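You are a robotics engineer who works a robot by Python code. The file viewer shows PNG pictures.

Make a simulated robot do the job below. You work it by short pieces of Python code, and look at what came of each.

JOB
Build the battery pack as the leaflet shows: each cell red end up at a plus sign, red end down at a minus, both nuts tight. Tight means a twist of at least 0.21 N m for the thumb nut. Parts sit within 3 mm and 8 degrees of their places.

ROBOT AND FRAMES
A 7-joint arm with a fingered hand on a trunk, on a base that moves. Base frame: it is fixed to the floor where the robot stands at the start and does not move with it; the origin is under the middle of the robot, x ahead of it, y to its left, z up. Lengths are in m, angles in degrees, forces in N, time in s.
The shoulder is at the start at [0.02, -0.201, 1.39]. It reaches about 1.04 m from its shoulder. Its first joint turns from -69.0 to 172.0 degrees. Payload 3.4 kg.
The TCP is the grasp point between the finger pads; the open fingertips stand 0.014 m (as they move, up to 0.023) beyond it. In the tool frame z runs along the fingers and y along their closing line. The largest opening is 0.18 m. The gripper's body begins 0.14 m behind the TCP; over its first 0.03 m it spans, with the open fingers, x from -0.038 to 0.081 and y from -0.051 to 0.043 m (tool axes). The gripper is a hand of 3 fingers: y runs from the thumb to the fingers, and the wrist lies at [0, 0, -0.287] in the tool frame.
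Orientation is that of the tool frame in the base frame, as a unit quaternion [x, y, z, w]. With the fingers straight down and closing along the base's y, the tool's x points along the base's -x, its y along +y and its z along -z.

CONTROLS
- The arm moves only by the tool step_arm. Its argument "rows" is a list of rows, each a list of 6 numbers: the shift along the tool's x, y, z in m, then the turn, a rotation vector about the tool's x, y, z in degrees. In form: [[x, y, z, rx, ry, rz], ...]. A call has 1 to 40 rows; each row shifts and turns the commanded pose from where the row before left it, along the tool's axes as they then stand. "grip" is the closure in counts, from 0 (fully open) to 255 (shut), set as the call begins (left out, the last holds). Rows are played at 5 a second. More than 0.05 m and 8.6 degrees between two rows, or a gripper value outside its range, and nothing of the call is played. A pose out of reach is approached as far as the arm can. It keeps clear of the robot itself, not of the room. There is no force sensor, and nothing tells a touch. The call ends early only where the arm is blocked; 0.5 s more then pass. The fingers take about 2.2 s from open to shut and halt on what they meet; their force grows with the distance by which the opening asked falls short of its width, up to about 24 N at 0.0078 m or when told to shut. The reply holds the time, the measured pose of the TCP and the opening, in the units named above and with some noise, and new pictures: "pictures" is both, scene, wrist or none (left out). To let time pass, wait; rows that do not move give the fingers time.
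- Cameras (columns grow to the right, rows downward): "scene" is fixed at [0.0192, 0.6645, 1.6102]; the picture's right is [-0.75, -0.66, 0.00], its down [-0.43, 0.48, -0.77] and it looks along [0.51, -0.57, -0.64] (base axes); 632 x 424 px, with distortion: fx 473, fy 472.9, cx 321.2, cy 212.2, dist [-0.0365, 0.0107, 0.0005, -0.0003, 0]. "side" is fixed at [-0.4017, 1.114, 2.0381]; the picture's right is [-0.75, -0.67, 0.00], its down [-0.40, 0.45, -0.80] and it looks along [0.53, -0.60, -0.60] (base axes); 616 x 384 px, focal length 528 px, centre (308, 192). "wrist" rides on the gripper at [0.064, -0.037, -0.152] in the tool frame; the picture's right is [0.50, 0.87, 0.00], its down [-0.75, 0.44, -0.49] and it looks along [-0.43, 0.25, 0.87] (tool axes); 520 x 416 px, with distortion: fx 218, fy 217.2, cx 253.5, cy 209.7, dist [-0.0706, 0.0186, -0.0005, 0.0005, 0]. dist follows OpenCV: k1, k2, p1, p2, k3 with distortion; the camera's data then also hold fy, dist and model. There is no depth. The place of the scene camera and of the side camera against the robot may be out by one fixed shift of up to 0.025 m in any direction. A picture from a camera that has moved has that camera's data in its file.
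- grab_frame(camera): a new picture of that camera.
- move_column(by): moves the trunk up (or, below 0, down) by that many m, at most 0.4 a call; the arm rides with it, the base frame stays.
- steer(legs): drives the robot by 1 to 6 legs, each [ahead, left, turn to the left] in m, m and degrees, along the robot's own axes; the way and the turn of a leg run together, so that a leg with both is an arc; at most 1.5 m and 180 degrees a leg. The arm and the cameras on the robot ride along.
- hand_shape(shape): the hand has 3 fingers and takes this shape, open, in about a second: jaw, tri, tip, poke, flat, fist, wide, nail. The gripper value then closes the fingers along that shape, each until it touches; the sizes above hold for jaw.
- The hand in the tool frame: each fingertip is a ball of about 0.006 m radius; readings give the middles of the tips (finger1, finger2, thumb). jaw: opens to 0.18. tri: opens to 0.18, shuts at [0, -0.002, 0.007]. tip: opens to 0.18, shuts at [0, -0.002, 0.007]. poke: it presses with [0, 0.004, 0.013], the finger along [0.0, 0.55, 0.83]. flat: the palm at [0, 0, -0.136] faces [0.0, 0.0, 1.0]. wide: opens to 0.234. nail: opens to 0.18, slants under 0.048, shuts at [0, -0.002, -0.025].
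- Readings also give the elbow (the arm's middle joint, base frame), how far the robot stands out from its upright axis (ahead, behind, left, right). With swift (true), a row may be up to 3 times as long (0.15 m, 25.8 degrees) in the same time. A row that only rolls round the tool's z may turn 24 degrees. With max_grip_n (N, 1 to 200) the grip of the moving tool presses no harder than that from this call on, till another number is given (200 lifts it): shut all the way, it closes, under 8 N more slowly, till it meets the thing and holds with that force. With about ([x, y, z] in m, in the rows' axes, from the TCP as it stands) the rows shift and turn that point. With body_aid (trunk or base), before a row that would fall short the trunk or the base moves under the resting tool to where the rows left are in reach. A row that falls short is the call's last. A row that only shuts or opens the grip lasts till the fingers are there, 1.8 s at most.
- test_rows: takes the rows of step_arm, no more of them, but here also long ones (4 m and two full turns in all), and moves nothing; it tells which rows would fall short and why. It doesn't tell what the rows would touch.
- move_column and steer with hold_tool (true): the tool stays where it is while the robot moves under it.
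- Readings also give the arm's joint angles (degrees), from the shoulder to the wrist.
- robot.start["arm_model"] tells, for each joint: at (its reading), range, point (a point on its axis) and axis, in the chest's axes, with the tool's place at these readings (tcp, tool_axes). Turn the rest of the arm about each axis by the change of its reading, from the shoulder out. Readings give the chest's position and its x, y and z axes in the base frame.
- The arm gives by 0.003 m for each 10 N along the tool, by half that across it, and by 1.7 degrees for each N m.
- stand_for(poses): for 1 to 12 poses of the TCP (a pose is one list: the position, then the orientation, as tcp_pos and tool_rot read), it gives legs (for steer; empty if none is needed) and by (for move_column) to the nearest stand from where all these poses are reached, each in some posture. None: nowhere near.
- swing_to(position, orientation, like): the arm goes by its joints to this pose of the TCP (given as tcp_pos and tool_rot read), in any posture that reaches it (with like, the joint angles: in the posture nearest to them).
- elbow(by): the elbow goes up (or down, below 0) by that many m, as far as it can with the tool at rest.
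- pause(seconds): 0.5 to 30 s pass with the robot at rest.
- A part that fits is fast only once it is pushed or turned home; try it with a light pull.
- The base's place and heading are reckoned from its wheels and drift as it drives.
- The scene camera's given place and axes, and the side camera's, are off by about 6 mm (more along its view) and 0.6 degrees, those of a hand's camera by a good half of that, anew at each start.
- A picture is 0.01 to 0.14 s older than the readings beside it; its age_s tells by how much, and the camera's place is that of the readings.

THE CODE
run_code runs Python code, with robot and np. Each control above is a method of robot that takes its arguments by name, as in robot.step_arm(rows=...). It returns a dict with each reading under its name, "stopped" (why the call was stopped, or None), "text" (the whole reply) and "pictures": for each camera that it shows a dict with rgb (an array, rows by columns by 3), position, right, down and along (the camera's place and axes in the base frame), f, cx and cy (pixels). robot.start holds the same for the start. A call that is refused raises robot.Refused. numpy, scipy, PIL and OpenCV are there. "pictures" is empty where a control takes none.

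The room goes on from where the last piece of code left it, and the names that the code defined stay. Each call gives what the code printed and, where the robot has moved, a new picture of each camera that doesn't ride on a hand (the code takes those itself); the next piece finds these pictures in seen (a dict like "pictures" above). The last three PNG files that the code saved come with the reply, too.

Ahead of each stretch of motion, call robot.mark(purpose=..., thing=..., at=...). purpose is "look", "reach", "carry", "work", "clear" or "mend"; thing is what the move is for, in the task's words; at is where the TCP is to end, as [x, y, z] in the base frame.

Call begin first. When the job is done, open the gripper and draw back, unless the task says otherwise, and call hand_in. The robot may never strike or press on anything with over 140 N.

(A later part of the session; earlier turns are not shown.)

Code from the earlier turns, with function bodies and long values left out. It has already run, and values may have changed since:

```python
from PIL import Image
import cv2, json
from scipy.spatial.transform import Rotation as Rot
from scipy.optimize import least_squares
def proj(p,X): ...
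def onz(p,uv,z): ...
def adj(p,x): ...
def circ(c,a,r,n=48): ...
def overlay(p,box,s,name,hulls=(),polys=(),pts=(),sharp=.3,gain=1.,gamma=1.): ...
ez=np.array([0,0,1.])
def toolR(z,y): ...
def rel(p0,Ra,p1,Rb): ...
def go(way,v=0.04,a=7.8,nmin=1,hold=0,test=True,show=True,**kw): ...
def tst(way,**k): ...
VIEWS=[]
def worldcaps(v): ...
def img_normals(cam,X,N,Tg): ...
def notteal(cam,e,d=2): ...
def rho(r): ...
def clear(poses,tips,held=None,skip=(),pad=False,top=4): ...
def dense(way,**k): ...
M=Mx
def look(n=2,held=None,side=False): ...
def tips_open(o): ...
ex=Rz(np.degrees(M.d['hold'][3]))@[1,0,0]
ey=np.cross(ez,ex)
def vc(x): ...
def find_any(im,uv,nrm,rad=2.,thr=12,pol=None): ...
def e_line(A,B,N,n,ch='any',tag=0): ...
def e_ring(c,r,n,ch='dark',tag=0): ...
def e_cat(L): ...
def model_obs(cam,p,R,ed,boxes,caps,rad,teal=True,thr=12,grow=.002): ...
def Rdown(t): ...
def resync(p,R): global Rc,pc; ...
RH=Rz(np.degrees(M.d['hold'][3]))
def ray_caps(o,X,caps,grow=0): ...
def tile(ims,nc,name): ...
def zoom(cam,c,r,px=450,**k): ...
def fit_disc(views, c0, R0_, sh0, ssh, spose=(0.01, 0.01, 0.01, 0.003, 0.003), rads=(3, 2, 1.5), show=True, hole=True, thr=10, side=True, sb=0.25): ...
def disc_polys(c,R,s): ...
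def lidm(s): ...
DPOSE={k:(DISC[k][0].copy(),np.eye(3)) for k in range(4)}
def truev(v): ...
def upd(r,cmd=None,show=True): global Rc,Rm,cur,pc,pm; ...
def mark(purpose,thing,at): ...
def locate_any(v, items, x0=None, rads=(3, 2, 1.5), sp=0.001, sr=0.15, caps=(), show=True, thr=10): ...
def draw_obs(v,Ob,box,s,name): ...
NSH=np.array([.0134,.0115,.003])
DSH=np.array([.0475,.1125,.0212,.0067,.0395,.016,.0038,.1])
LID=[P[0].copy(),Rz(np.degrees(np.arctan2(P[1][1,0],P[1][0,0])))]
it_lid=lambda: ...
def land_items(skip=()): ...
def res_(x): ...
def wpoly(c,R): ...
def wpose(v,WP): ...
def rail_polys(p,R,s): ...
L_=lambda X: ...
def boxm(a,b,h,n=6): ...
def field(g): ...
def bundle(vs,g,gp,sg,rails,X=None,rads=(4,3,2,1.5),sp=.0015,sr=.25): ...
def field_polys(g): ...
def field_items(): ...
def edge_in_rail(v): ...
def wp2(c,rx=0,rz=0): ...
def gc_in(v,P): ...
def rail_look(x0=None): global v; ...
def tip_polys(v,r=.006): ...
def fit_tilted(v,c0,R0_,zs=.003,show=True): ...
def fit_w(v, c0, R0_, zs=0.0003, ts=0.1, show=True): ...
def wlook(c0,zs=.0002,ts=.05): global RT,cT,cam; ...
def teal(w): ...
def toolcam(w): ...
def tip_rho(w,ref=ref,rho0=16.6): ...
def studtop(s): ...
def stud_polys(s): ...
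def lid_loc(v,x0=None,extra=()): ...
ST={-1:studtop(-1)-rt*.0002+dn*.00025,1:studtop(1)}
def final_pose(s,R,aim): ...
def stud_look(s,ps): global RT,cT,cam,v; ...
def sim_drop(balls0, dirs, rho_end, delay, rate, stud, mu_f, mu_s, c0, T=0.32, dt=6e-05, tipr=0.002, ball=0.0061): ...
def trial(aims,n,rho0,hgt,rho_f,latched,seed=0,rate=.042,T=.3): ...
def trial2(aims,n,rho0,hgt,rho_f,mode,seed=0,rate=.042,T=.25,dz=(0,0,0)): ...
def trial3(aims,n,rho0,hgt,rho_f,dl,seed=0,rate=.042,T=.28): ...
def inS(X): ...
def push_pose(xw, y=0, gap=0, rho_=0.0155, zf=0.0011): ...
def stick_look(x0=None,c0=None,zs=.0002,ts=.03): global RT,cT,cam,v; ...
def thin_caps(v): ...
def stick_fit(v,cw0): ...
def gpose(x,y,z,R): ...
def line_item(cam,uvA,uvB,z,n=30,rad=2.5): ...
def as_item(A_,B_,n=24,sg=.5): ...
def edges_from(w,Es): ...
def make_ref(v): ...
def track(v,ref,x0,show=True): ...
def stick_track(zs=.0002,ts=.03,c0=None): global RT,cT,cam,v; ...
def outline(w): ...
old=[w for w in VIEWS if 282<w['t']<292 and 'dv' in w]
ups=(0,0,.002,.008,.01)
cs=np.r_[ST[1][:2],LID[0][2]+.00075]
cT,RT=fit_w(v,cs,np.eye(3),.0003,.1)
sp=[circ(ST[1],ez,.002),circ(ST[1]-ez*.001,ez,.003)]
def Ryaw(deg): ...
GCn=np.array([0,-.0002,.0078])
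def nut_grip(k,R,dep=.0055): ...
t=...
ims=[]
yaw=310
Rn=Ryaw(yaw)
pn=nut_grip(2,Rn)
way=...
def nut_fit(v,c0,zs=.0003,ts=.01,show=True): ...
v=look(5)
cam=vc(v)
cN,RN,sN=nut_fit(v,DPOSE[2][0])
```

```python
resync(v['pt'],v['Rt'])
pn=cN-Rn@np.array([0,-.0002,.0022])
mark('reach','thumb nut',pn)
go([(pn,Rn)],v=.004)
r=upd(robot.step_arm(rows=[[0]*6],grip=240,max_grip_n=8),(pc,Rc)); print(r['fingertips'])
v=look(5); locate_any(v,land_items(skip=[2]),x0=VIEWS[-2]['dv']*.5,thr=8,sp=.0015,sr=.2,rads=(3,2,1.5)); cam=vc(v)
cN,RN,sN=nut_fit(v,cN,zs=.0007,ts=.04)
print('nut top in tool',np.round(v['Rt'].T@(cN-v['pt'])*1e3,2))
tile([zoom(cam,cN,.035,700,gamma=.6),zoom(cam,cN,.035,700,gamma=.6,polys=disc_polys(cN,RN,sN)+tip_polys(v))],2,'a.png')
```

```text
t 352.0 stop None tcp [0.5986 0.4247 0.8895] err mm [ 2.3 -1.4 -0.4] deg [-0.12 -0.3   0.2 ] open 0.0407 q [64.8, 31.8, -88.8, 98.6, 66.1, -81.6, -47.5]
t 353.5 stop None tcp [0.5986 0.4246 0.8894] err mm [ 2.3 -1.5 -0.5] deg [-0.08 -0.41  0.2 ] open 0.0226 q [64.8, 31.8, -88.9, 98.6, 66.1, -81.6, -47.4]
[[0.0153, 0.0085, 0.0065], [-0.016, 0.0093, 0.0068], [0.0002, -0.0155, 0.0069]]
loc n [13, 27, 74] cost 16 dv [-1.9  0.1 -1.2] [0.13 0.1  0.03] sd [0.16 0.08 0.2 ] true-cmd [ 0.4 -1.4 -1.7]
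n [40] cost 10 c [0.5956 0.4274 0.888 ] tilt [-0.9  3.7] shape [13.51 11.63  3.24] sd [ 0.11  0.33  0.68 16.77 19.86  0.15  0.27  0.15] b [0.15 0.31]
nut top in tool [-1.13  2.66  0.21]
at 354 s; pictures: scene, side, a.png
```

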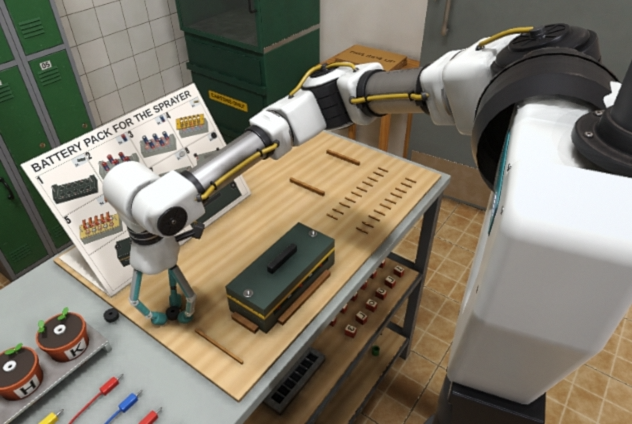

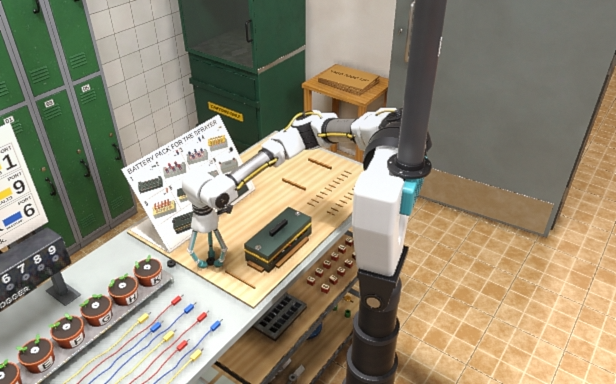

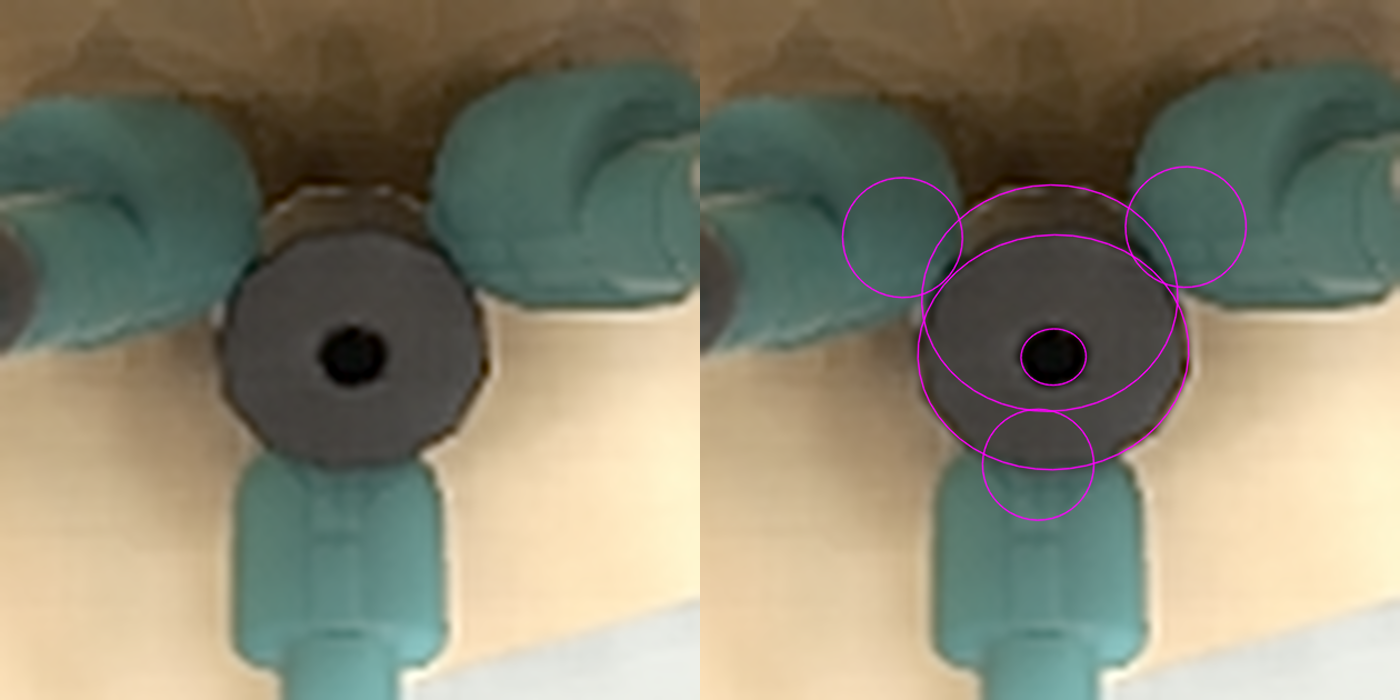

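```python
def nutm(s,n=12):
    r,h,rh=s; Ls=[]; a=np.arange(n+1)*2*np.pi/n; V_=np.c_[np.cos(a),np.sin(a),0*a]*r
    for i in range(n):
        N_=(V_[i]+V_[i+1]); N_/=np.linalg.norm(N_)
        Ls+=[e_line(V_[i],V_[i+1],N_,3),e_line(V_[i]-ez*h,V_[i+1]-ez*h,N_,3)]
    Ls.append(e_ring([0,0,0],rh,14,ch='any',tag=2))
    return e_cat(Ls)
def fit_nut(v,c0,R0_,sh,ssh,zs=.0005,ts=.06,ys=.3,n=12,show=True,caps=None):
    cam=vc(v); x=np.r_[np.zeros(6),sh,0,0]; un=lambda x:(c0+x[:3],Rot.from_rotvec(x[3:6]).as_matrix()@R0_)
    for rad in (2.5,1.6,1.2):
        c,R=un(x); Xl,Tl,Nl,ch,tag=nutm(x[6:9],n); o=R.T@(cam['position']-c); X=c+Xl@R.T
        vis=(Xl[:,2]>-1e-4)|(((o-Xl)*Nl).sum(1)>.012)
        uv,nr=img_normals(cam,X,Nl@R.T,Tl@R.T); e,g,gm=find_any(cam['rgbf'],uv,nr,rad,5); g&=vis&notteal(cam,e,2)
        if caps is not None: g&=~ray_caps(cam['position'],X,caps,0)
        wt=np.clip(gm[g]/25,.4,1)
        def rs(y):
            c,R=un(y); X=c+nutm(y[6:9],n)[0][g]@R.T
            return np.r_[rho((((proj(cam,X)-e[g])*nr[g]).sum(1)+np.where(tag[g]==2,y[10],y[9]))/.25*wt),y[:2]/.004,y[2]/zs,y[3:5]/ts,y[5]/ys,(y[6:9]-sh)/ssh,y[9:]/.15]
        o_=least_squares(rs,x+1e-7,x_scale=[1e-4]*3+[.01]*3+[1e-4]*3+[.1,.1]); x=o_.x
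    c,R=un(x); sd=np.sqrt(np.diag(np.linalg.inv(o_.jac.T@o_.jac)))
    if show: print('n',g.sum(),'cost %.0f'%o_.cost,'in tool',np.round(v['Rt'].T@(c-v['pt'])*1e3,2),'axis in tool deg',np.round(np.degrees((v['Rt'].T@R[:,2])[:2]),1),'world tilt',np.round(np.degrees(RH.T@R[:,2])[:2],1),'yaw %.1f'%(np.degrees(np.arctan2(R[1,0],R[0,0]))%(360/n)),'shape',np.round(x[6:9]*1e3,2),'sd',np.round(sd[:3]*1e3,2),np.round(np.degrees(sd[3:6]),1))
    fit_nut.cost=o_.cost/max(1,g.sum()); return c,R,x[6:9]
def nut_polys(c,R,s,n=12):
    a=np.arange(n)*2*np.pi/n; V_=np.c_[np.cos(a),np.sin(a),0*a]*s[0]
    return [c+V_@R.T,c+(V_-ez*s[1])@R.T,circ(c,R[:,2],s[2])]
Rz_=lambda d:Rot.from_rotvec(ez*np.radians(d)).as_matrix()
NS12=np.array([.0138,.0115,.0032]); w=VIEWS[-2]; best={}
for n in (10,12,14):
    res=[]
    for y0 in np.arange(0,360/n,360/n/3):
        q=fit_nut(w,DPOSE[2][0],Rz_(y0),NS12,np.array([.0004,.0006,.0002]),zs=.0003,n=n,show=False); res.append((fit_nut.cost,q))
    best[n]=min(res,key=lambda t:t[0]); print(n,round(best[n][0],3))
n=min(best,key=lambda k:best[k][0]); NF=n
c_,R_,NS12=fit_nut(w,DPOSE[2][0],best[n][1][1],NS12,np.array([.0004,.0006,.0002]),zs=.0003,n=n)
c2,R2_,s2=fit_nut(v,cN,R_,NS12,np.array([.00005,.0001,.0001]),zs=.0007,n=n)
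tile([zoom(vc(w),c_,.022,700,gamma=.55,polys=nut_polys(c_,R_,NS12,n)),zoom(vc(v),c2,.022,700,gamma=.55,polys=nut_polys(c2,R2_,s2,n))],2,'a.png')
```

```text
10 0.276
12 0.22
14 0.242
n 61 cost 14 in tool [ 1.43 -1.21  9.06] axis in tool deg [-1.6  0.9] world tilt [0.7 1.4] yaw 5.5 shape [14.03 11.26  3.39] sd [0.07 0.15 0.3 ] [0.9 0.8 1.3]
n 43 cost 5 in tool [-1.1   2.56  0.05] axis in tool deg [-2.6  3. ] world tilt [-0.3  3.9] yaw 6.1 shape [14.03 11.27  3.44] sd [0.1  0.31 0.63] [1.  1.2 1.7]
at 354 s; pictures: a.png
```

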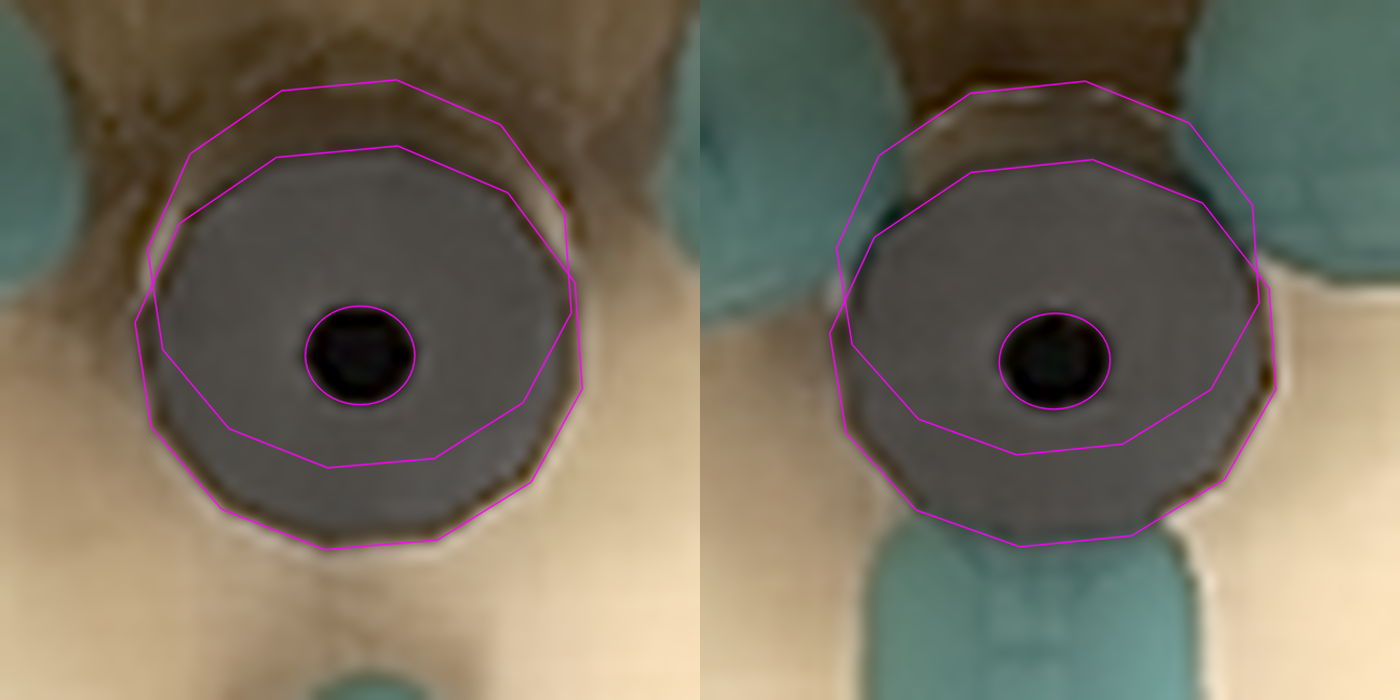

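```python
NH=.0154; BIAS=np.radians([-1.6,.9])
def nut_in_hand(v,c,R):
    a=v['Rt'].T@R[:,2]; a=a-np.r_[BIAS,0]; a/=np.linalg.norm(a)
    return v['Rt'].T@(c-v['pt']),a,v['Rt'].T@R          # top centre, axis (upwards), frame, all in the tool
NT,NA,NR=nut_in_hand(v,c2,R2_); print(NT,NA)
def nut_pose(s,yaw,h):
    # tool pose with the nut upright and its underside h over the stud's tip
    R=Ryaw(yaw); a=R@NA; R=Rot.from_rotvec(np.cross(a,ez)).as_matrix()@R
    return ST[s]+ez*(h+NH)-R@NT,R
DPOSE.pop(2,None)
resync(v['pt'],v['Rt'])
p1,R1=nut_pose(1,439,.006)
way=[(pc+ez*.02,Ryaw(315),.01),(pc+ez*.07+(p1-pc)*[.12,.12,0],Ryaw(345)),(p1+ez*.016-(p1-pc)*[.45,.45,0],Ryaw(390)),(p1+ez*.012-(p1-pc)*[.04,.04,0],Ryaw(428)),(p1,R1,.008)]
tst(way,v=.03); print(clear(dense(way,v=.03),v['tips']))
mark('carry','thumb nut',nut_pose(1,439,0)[0])
go(way,v=.03,hold=1)
def nut_look(s,x0=None,zs=.0005):
    global v,cam,c2,R2_,NT,NA,NR
    v=look(5); c0=v['p']+v['R']@NT
    locate_any(v,[it_lid()],x0=x0,thr=8,sp=.0015,sr=.2,rads=(4,3,2,1.5,1.3),caps=[(c0-ez*.004,c0-ez*.008,.0155)]); cam=vc(v)
    c2,R2_,_=fit_nut(v,v['pt']+v['Rt']@NT,v['Rt']@NR,NS12,np.array([.00005,.0001,.0001]),zs=zs,ts=.05,ys=.1)
    NT,NA,NR=nut_in_hand(v,c2,R2_); b=v['pt']+v['Rt']@(NT-NA*NH)
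    print('underside vs tip',np.round(RH.T@(b-ST[s])*1e3,2),'top vs tip',np.round(RH.T@(c2-ST[s])*1e3,2),'tilt',np.round(np.degrees(RH.T@v['Rt']@NA)[:2],1),'tips',v['tips'].tolist())
    tile([zoom(cam,c2-ez*.005,.028,700,gamma=.55),zoom(cam,c2-ez*.005,.028,700,gamma=.55,polys=nut_polys(c2,R2_,NS12)+[circ(ST[s],ez,.002),circ(np.r_[ST[s][:2],LID[0][2]+.0015],ez,.009)])],2,'a.png')
nut_look(1)
draw_obs(v,locate_any.Ob,(0,0,520,416),2,'b.png')
```

```text
[-0.0011  0.0026  0.0001] [-0.0172  0.037  -0.9992]
19 every row is in reach
[('board', np.float64(4.5), 0), ('stud1', np.float64(14.3), 56), ('table', np.float64(16.5), 0), ('lid', np.float64(17.0), 56)]
t 357.9 stop None tcp [0.4829 0.3312 0.9774] err mm [ 1.2 -0.5  3.5] deg [-0.46 -0.05 -0.38] open 0.0233 q [76.5, 48.2, -97.2, 131.1, 73.3, -85.4, -160.0]
loc n [173] cost 67 dv [-2.2  0.7 -1.8] [-0.21  0.27  0.01] sd [0.15 0.13 0.35] true-cmd [-1.   0.2  1.7]
n 37 cost 15 in tool [-1.36  2.49  0.02] axis in tool deg [ 1.9 -1.6] world tilt [3.9 3.7] yaw 13.8 shape [14.03 11.24  3.44] sd [0.24 0.15 0.48] [1.4 1.1 2.1]
underside vs tip [-2.73 -0.7   7.87] top vs tip [-1.22  0.45 23.15] tilt [5.6 4.3] tips [[0.0153, 0.0085, 0.0065], [-0.016, 0.0093, 0.0068], [0.0, -0.0154, 0.005]]
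at 358 s; pictures: scene, side, a.png, b.png
```

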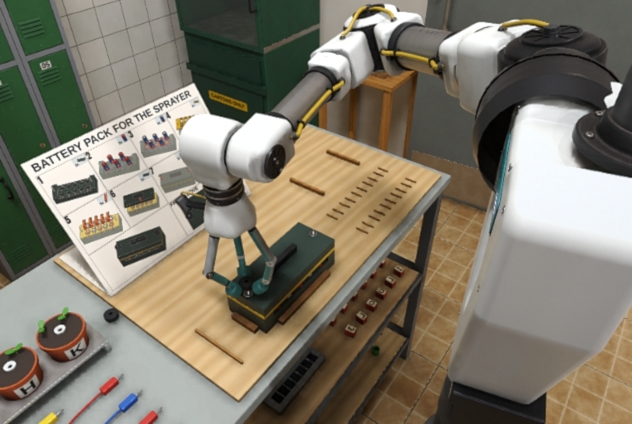

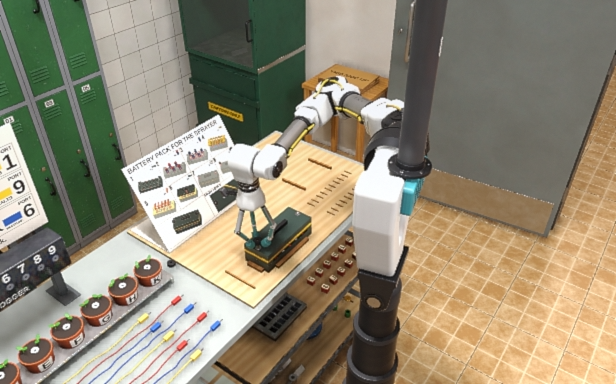

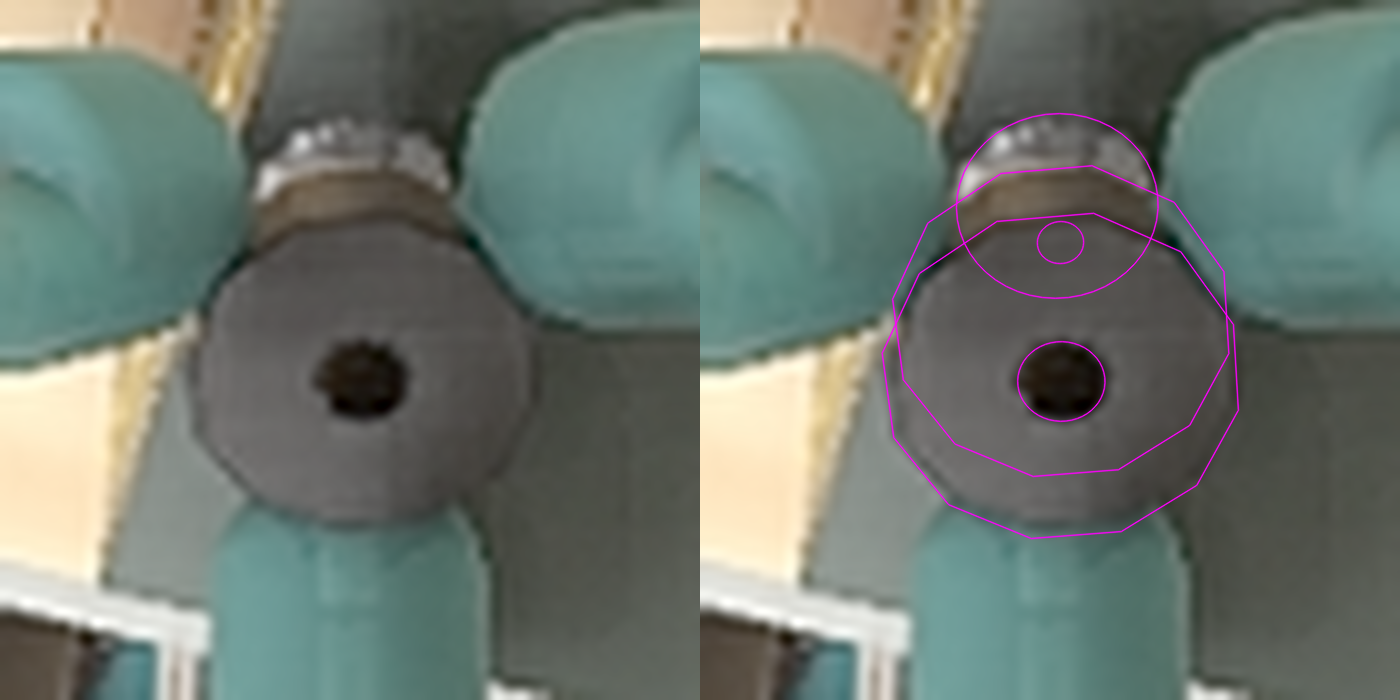

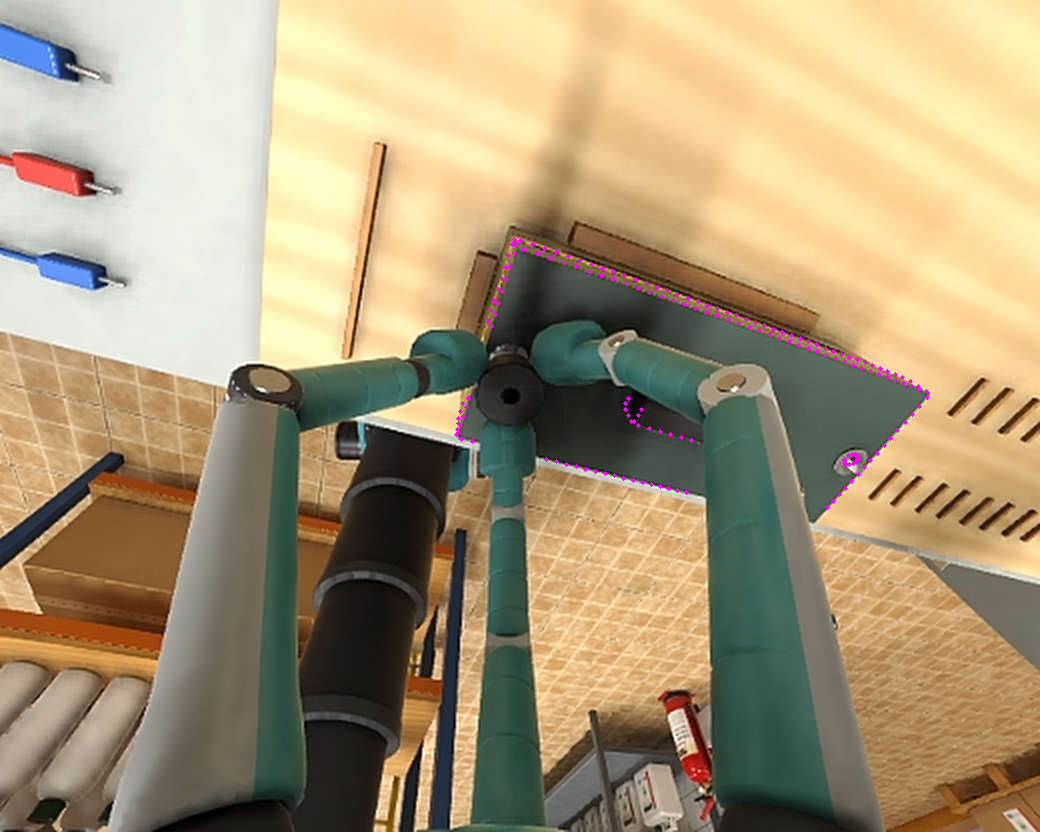

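```python
v=look(12); c0=v['p']+v['R']@NT
locate_any(v,[it_lid()],x0=VIEWS[-2]['dv'],thr=8,sp=.0015,sr=.2,rads=(1.5,1.3),caps=[(c0-ez*.004,c0-ez*.008,.0155)])
ws=[w for w in VIEWS if abs(w['t']-353.5)<.05][-1],v
def tz(w,g=.6,gain=1.,polys=()):
    c=toolcam(w); return overlay(c,(228,166,284,222),13,'tmp.jpg',gamma=g,gain=gain,sharp=0,polys=polys)
def npoly_tool(t,ax_deg,yaw):
    a=np.array([np.radians(ax_deg[0]),np.radians(ax_deg[1]),-1]); a/=np.linalg.norm(a); R=toolR(a,[np.cos(np.radians(yaw)),np.sin(np.radians(yaw)),0]); return nut_polys(np.array(t)*1e-3,R,NS12)
yw=np.degrees(np.arctan2(NR[1,1],NR[0,1]))
tile([tz(ws[0],.7,1.8),tz(ws[1],.7,1.8),tz(ws[0],.7,1.8,npoly_tool((-1.1,2.56,.05),(-1,2.1),yw)),tz(ws[1],.7,1.8,npoly_tool((-1.36,2.49,.02),(0,0),yw))],2,'a.png')
s=adj(v['s'],M.d['sc'])
tile([zoom(s,c2-ez*.01,.03,700,gamma=.6),zoom(s,c2-ez*.01,.03,700,gamma=.6,polys=nut_polys(c2,R2_,NS12)+[circ(ST[1],ez,.002),circ(np.r_[ST[1][:2],LID[0][2]+.0015],ez,.009)])],2,'b.png')
```

```text
loc n [173] cost 60 dv [-2.2  0.8 -2.1] [-0.34  0.43  0.01] sd [0.15 0.12 0.34] true-cmd [-0.9  0.3  1.3]
at 358 s; pictures: a.png, b.png
```

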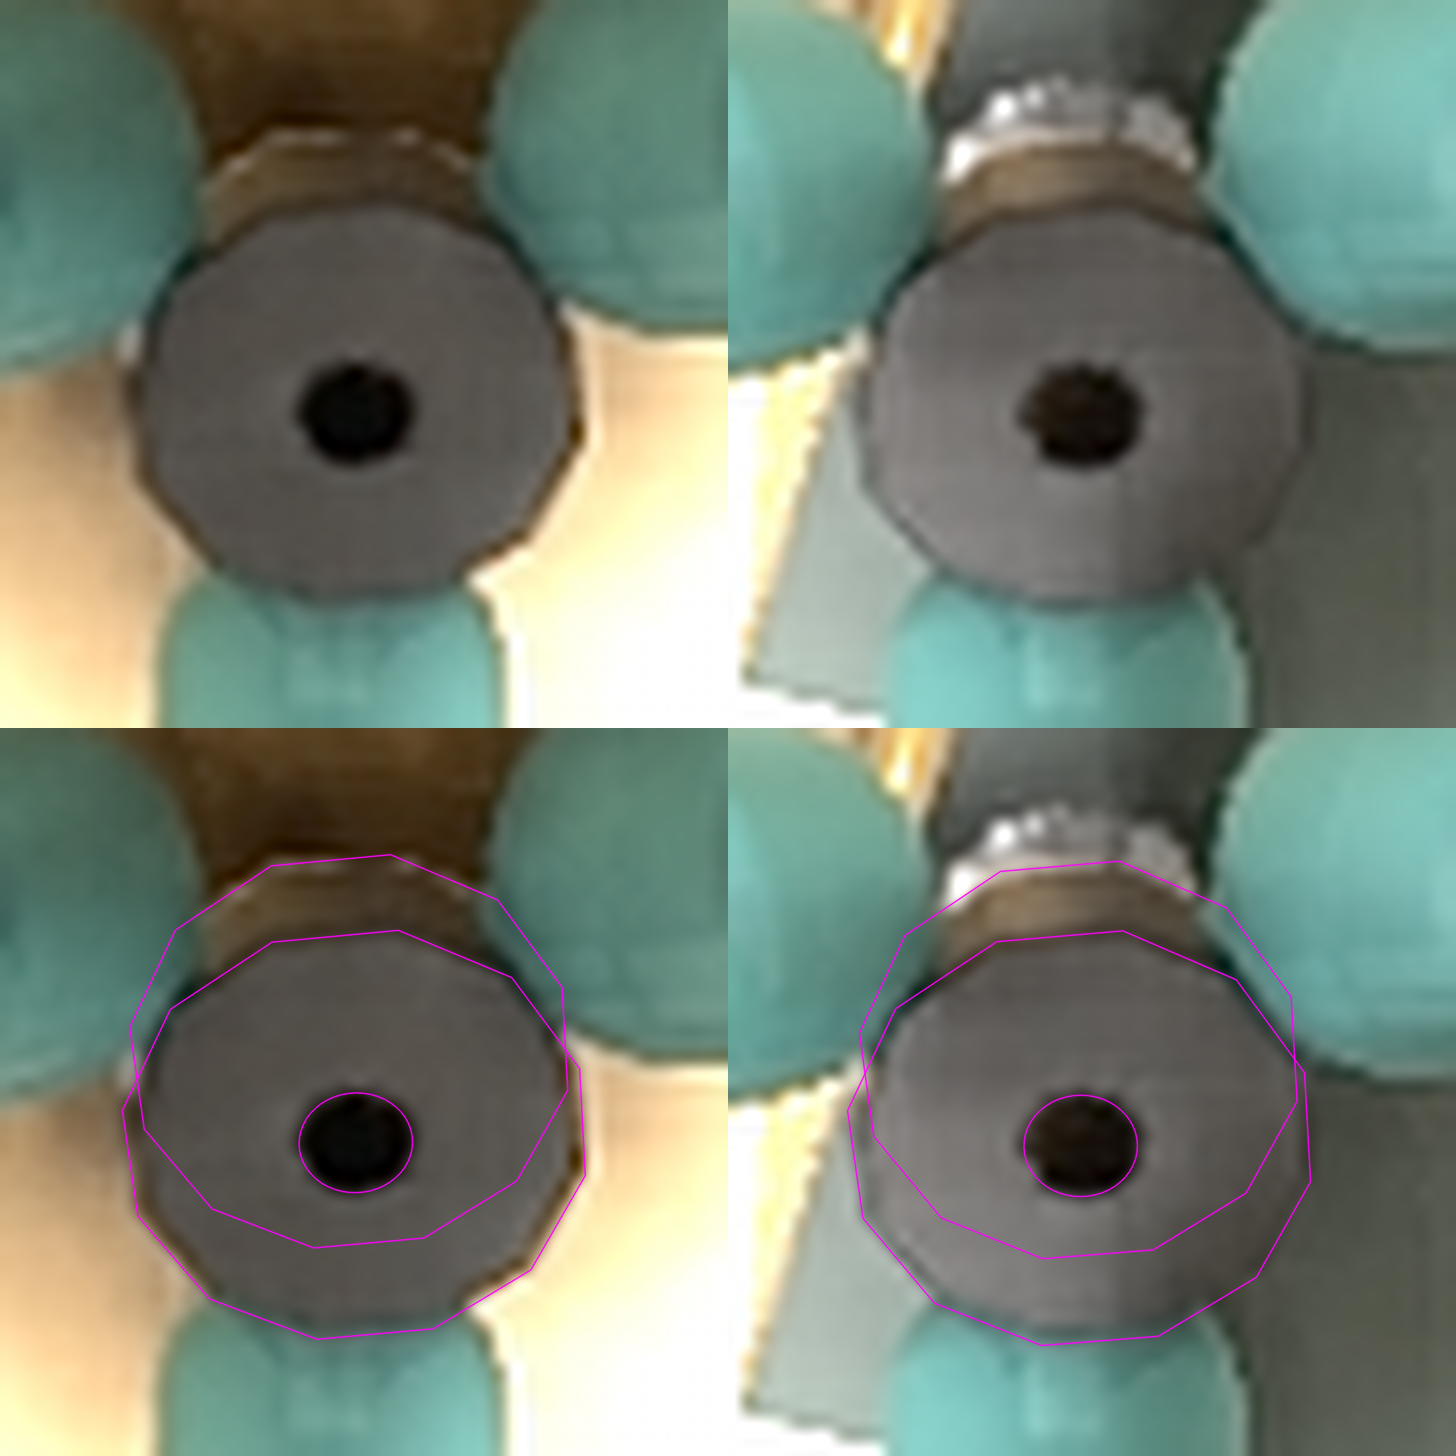

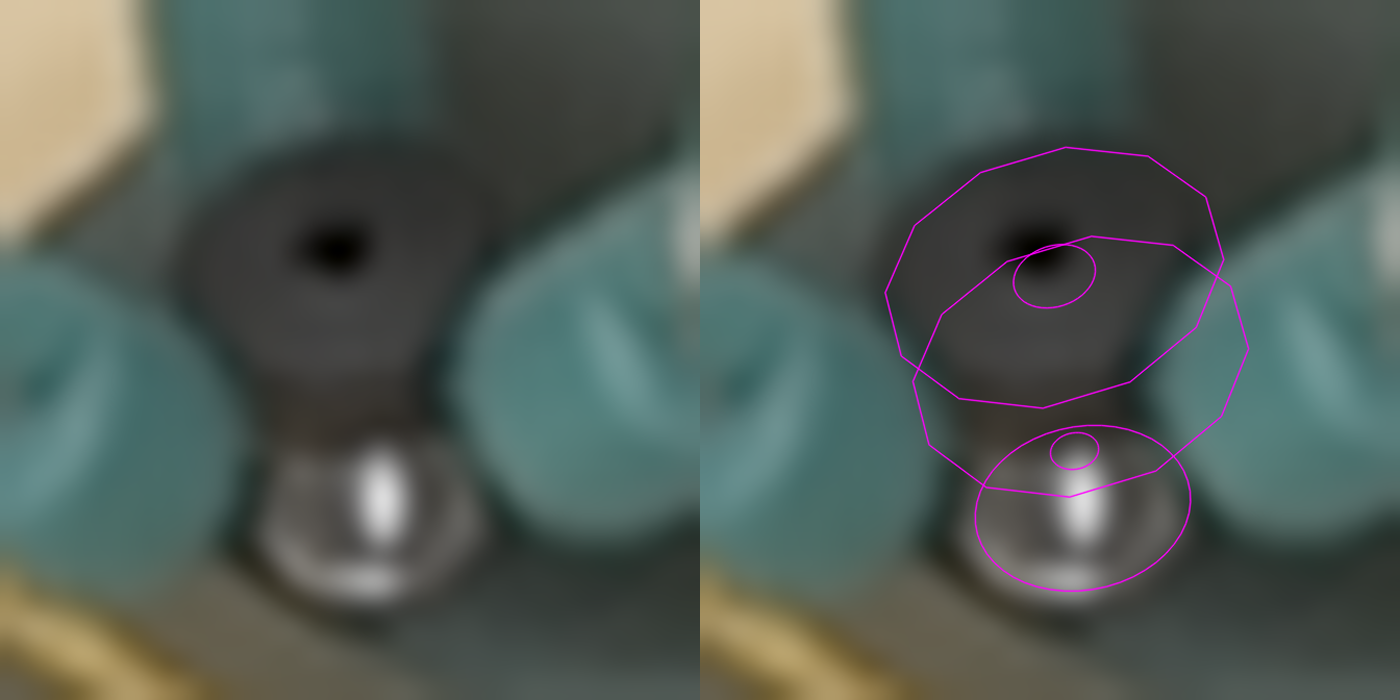

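```python
def scene_local(v,show=True):
    s0=adj(v['s'],M.d['sc']); x=np.zeros(3); caps=worldcaps(truev(v))+[(v['pt']-v['Rt'][:,2]*.14,v['pt']-v['Rt'][:,2]*.32,.07)]; ed,bx=lidm(DSH)
    def cm(x):
        q=dict(s0); q['position']=s0['position']+x[0]*np.array(s0['right'])+x[1]*np.array(s0['down'])+x[2]*np.array(s0['along']); return q
    for rad in (2.5,1.5,1.2):
        m,e,n=model_obs(cm(x),*LID,ed,bx,caps,rad,thr=8); X=LID[0]+ed[0][m]@LID[1].T
        o=least_squares(lambda y:np.r_[rho(((proj(cm(y),X)-e)*n).sum(1)/.35),y/[.003,.003,.003]],x+1e-6,x_scale=1e-3); x=o.x
    if show: print('scene shift',np.round(x*1e3,2),'n',m.sum(),'cost %.0f'%o.cost)
    return cm(x)
def dark_blob(cam,X,r=.0034):
    u=proj(cam,X); px=cam['f']/np.linalg.norm(X-cam['position']); g=cam['rgbf'].mean(2); yy,xx=np.mgrid[:g.shape[0],:g.shape[1]]
    for it in range(4):
        d=np.hypot(xx-u[0],yy-u[1]); bg=np.median(g[(d>r*px*1.5+.5)&(d<r*px*2.2+.8)]); w=np.clip(bg*.85-g,0,None)*(d<r*px*1.5+1); u=np.array([(w*xx).sum(),(w*yy).sum()])/w.sum()
    return u
def tri(cams,uvs,X0): return least_squares(lambda X:np.concatenate([(proj(c,X)-u)/c['f']*np.linalg.norm(X0-c['position'])*1e3 for c,u in zip(cams,uvs)]),X0,x_scale=1e-3)
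def nut_tri(v,X0):
    s=scene_local(v); cam=vc(v); o=tri([cam,s],[dark_blob(cam,X0),dark_blob(s,X0)],X0)
    print('hole in tool',np.round(v['Rt'].T@(o.x-v['pt'])*1e3,2),'miss mm',np.round(o.fun,2)); return o.x,s
cH,s=nut_tri(v,c2+ez*.002)
print('top vs tip',np.round(RH.T@(cH-ST[1])*1e3,2))
Rup=toolR(ez,R2_[:,1])
tile([zoom(s,c2-ez*.01,.03,700,gamma=.6,polys=nut_polys(cH,Rup,NS12)+[circ(ST[1],ez,.002),circ(np.r_[ST[1][:2],LID[0][2]+.0015],ez,.009)]),zoom(vc(v),c2-ez*.005,.028,700,gamma=.55,polys=nut_polys(cH,Rup,NS12)+[circ(ST[1],ez,.002),circ(np.r_[ST[1][:2],LID[0][2]+.0015],ez,.009)])],2,'b.png')
# check of the method on the nut as it stood on the board
w=[w for w in VIEWS if abs(w['t']-351.3)<.05][-1]; X_,_=nut_tri(w,c_); print(np.round((X_-c_)*1e3,2))
```

```text
scene shift [ 0.49 -0.27 -3.34] n 179 cost 80
hole in tool [ 0.19  2.49 -3.54] miss mm [ 0.51  0.42 -0.49  0.41]
top vs tip [ 0.48  0.4  26.31]
scene shift [ 0.36 -0.27 -3.37] n 252 cost 109
hole in tool [ 0.86 -1.31  8.73] miss mm [-0.36  0.6   0.62  0.17]
[0.47 0.33 0.32]
at 358 s; pictures: b.png
```

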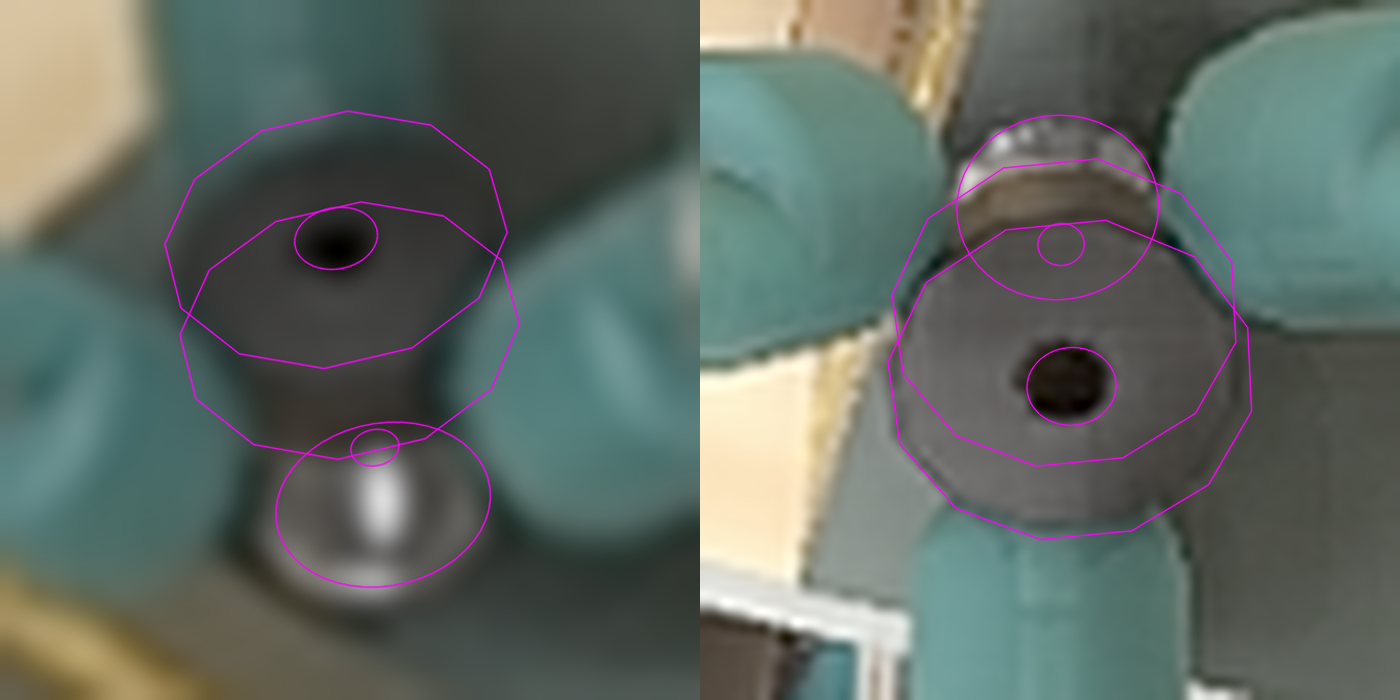

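```python
STn=ST[1]+RH@[-.0003,.0003,0]
s2=dict(s); s2['position']=s['position']+np.array(s['right'])*.0010
cam=vc(v); o=tri([cam,s2],[dark_blob(cam,cH),dark_blob(s2,cH)],cH); print('hole in tool',np.round(v['Rt'].T@(o.x-v['pt'])*1e3,2),'miss',np.round(o.fun,2),'top vs tip',np.round(RH.T@(o.x-STn)*1e3,2))
for z in (-.001,-.002,-.003):
    u=dark_blob(cam,cH); X_=onz(cam,u,v['pt'][2]-z); print(z,np.round(v['Rt'].T@(X_-v['pt'])*1e3,2),np.round(RH.T@(X_-STn)*1e3,2))
print(np.round(np.degrees(RH.T@-v['Rt'][:,2])[:2],2))
```

```text
hole in tool [-0.14  3.04 -2.99] miss [ 0.81  0.67 -0.77  0.64] top vs tip [ 0.33 -0.4  25.8 ]
-0.001 [-0.8   2.5  -0.85] [-0.28  0.16 23.66]
-0.002 [-0.37  2.24 -1.88] [ 0.23  0.37 24.66]
-0.003 [ 0.07  1.98 -2.9 ] [ 0.75  0.59 25.66]
[1.85 2.64]
at 358 s; pictures: none, as the robot has not moved
```

```python
NT=np.array([-.00037,.00224,-.0019]); NA=np.array([0,0,-1.]); NR=v['Rt'].T@toolR(ez,R2_[:,1]); NR=toolR(NA,NR[:,1])
resync(v['pt'],v['Rt'])
p1,R1=nut_pose(1,444,.0015); p1=p1+(STn-ST[1])
go([(p1+ez*.003,R1),(p1,R1)],v=.004,hold=1)
def nut_look(s,stn,x0=None,zt=None):
    global v,cam,cH
    v=look(6); c0=v['p']+v['R']@NT
    locate_any(v,[it_lid()],x0=x0,thr=8,sp=.0015,sr=.2,rads=(3,2,1.5,1.3),caps=[(c0-ez*.004,c0-ez*.008,.0155)]); cam=vc(v)
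    X0=v['pt']+v['Rt']@NT; u=dark_blob(cam,X0); cH=onz(cam,u,X0[2])
    print('hole in tool',np.round(v['Rt'].T@(cH-v['pt'])*1e3,2),'top vs tip',np.round(RH.T@(cH-stn)*1e3,2),'hand tilt',np.round(np.degrees(RH.T@-v['Rt'][:,2])[:2],2),'tips',v['tips'].tolist())
    P_=nut_polys(cH,v['Rt']@NR,NS12)+[circ(stn,ez,.002),circ(np.r_[stn[:2],LID[0][2]+.0015],ez,.009)]; s_=scene_local(v,False)
    tile([zoom(cam,cH-ez*.005,.028,520,gamma=.55),zoom(cam,cH-ez*.005,.028,520,gamma=.55,polys=P_),zoom(s_,cH-ez*.01,.03,520,gamma=.6,polys=P_)],3,'a.png')
nut_look(1,STn,VIEWS[-1]['dv']*.5)
```

```text
t 358.7 stop None tcp [0.4812 0.3323 0.9678] err mm [0.8 0.6 0.2] deg [ 0.69 -0.12  0.12] open 0.023 q [75.0, 50.5, -98.2, 132.6, 69.0, -81.9, -165.5]
loc n [176] cost 68 dv [-0.3 -0.3 -1.1] [-0.47  0.39  0.04] sd [0.12 0.11 0.32] true-cmd [ 0.5  0.3 -0.9]
hole in tool [-0.46  1.81 -1.9 ] top vs tip [ 0.49  0.7  15.95] hand tilt [ 0.25 -0.24] tips [[0.0145, 0.0095, 0.0071], [-0.016, 0.0093, 0.0068], [0.0002, -0.0151, 0.007]]
at 359 s; pictures: scene, side, a.png
```

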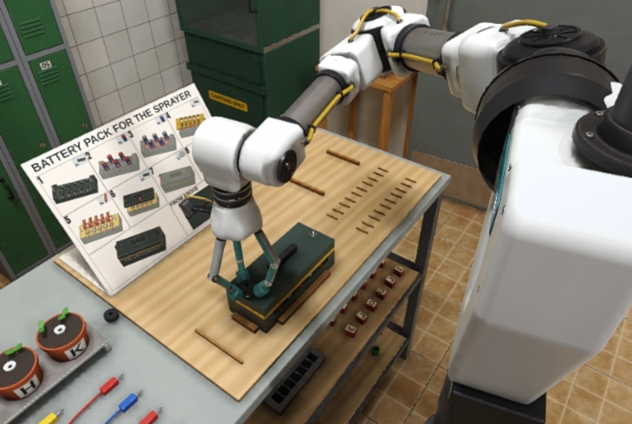

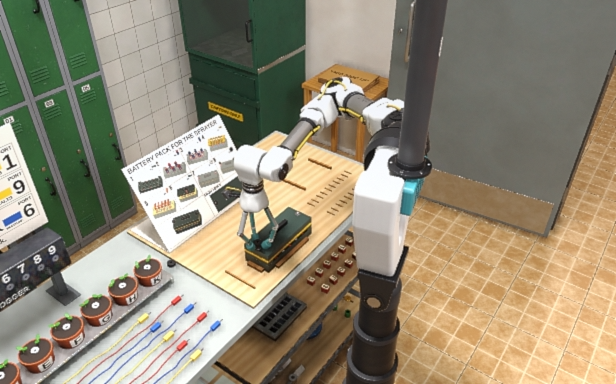

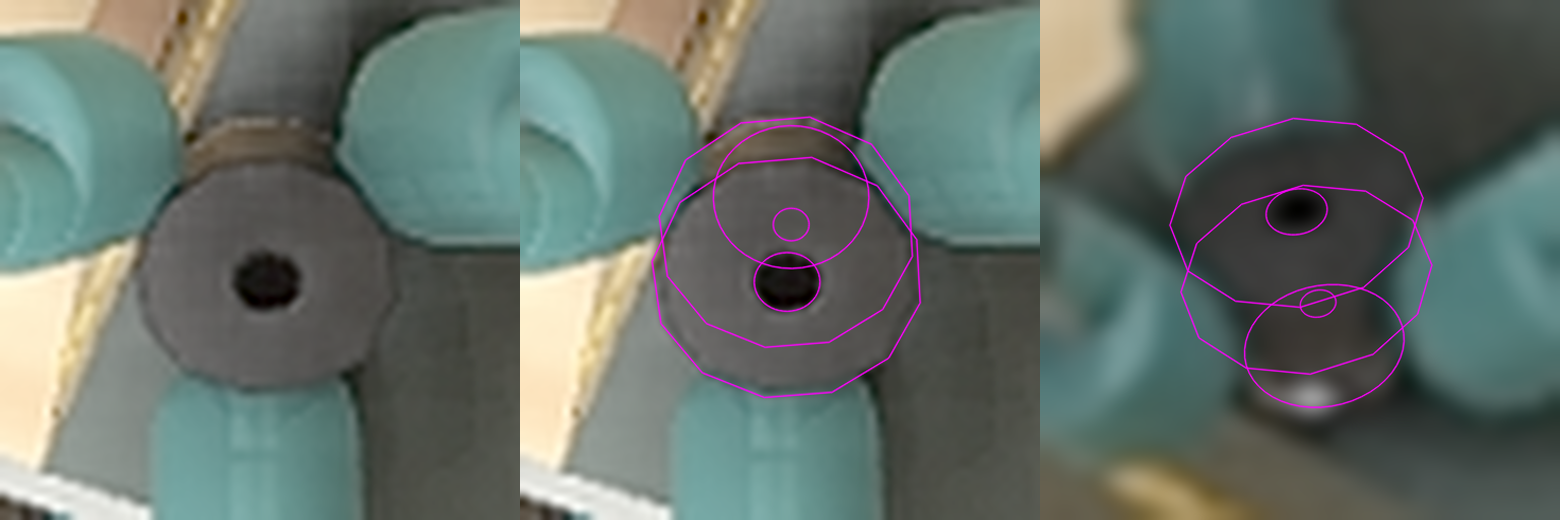

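```python
NT=v['Rt'].T@(cH-v['pt'])
resync(v['pt'],v['Rt'])
d=RH@np.array([-.0004,-.0006,-.0035])
go([(pc+d*[1,1,.15],Rc),(pc+d,Rc)],v=.0015,hold=1)
nut_look(1,STn,VIEWS[-1]['dv']*.7)
```

```text
t 359.6 stop None tcp [0.4817 0.3316 0.9666] err mm [1.2 0.2 3.4] deg [ 0.47 -0.5  -0.04] open 0.023 q [74.8, 50.5, -98.3, 132.6, 68.6, -81.8, -165.5]
loc n [176] cost 63 dv [-0.8 -0.  -2.6] [-0.43  0.46  0.09] sd [0.12 0.11 0.31] true-cmd [0.3 0.1 0.8]
hole in tool [-0.48  1.75 -1.9 ] top vs tip [ 0.43  0.27 13.29] hand tilt [ 0.21 -0.28] tips [[0.0152, 0.0092, 0.0068], [-0.016, 0.0093, 0.0068], [0.0002, -0.0151, 0.007]]
at 360 s; pictures: scene, side, a.png
```

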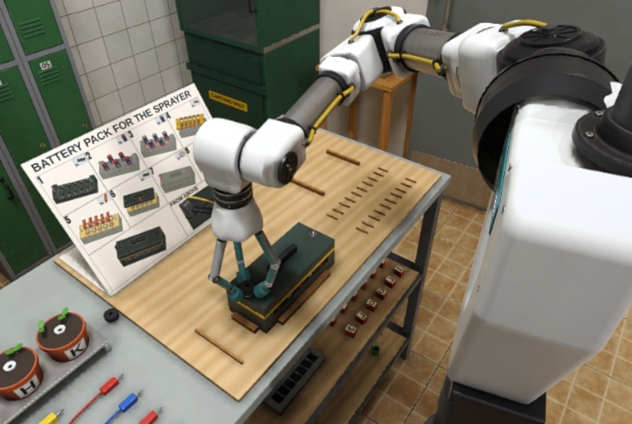

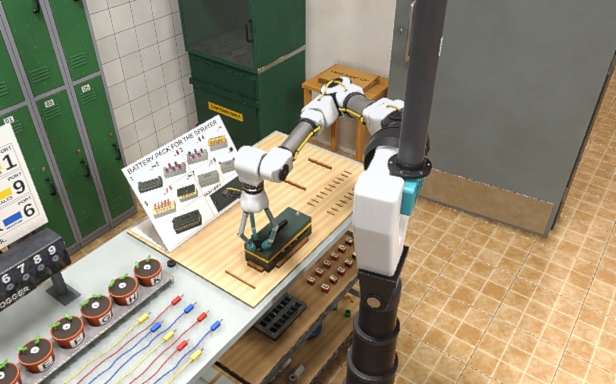

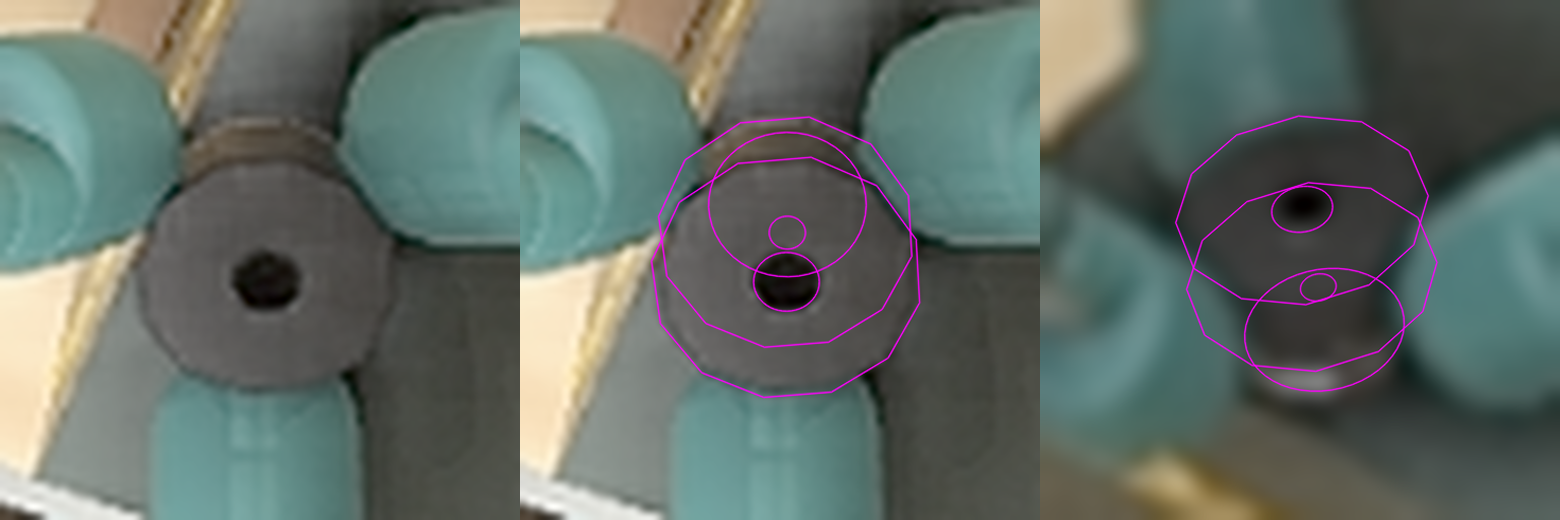

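```python
def Rroll(d): return Rot.from_rotvec([0,0,np.radians(d)]).as_matrix()
def roll_rows(tot,step=24.,ease=True):
    n=int(np.ceil(abs(tot)/step+(1 if ease else 0))); w=np.ones(n)
    if ease and n>=4: w[0]=w[-1]=.5
    return [[0,0,0,0,0,float(tot*x/w.sum())] for x in w]
def turn(tot,about=None,dz=0.,step=24.,**kw):
    rows=([[0,0,float(dz),0,0,0]] if dz else [])+roll_rows(tot,step); a=np.zeros(3) if about is None else np.array(about)*[1,1,0]
    if about is not None: kw['about']=[float(x) for x in a]
    R2=Rc@Rroll(tot); p2=pc+Rc@(a+[0,0,dz])-R2@a
    r=robot.step_arm(rows=rows,**kw); return upd(r,None if r['stopped'] else (p2,R2))
mark('work','thumb nut',pc-ez*.001)
lag0=v['pt']-pc
try: r=turn(334,about=NT,dz=.0008,step=17)
except robot.Refused as e: print('refused',e)
else:
    print(r['text'][:300]); nut_look(1,STn)
```

```text
t 364.7 stop None tcp [0.4817 0.3329 0.9649] err mm [2.  1.5 2.5] deg [ 0.17 -0.42 -0.06] open 0.0232 q [44.1, 45.2, -64.2, 131.9, 60.0, -102.5, 159.9]
time: 364.7
tcp_pos: [0.4821, 0.3281, 0.9643]
tool_rot: [0.976, 0.219, 0.002, -0.003]
opening: 0.0232
shape: jaw
fingertips: [[0.014, 0.0091, 0.0065], [-0.0173, 0.0094, 0.0058], [0.0002, -0.0151, 0.007]]
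joint angles: [44.1, 45.2, -64.2, 131.9, 60.0, -102.5, 159.9]
elbow: [0.4158, -0.0254, 1.19]
joi
loc n [116] cost 31 dv [-1.4 -0.9 -1.3] [0.01 0.11 0.24] sd [0.14 0.13 0.33] true-cmd [0.6 0.6 1.2]
hole in tool [-1.07  2.23 -1.9 ] top vs tip [ 0.29  0.02 12.86] hand tilt [-0.07 -0.4 ] tips [[0.014, 0.0091, 0.0065], [-0.0173, 0.0094, 0.0058], [0.0002, -0.0151, 0.007]]
at 365 s; pictures: scene, side, a.png
```

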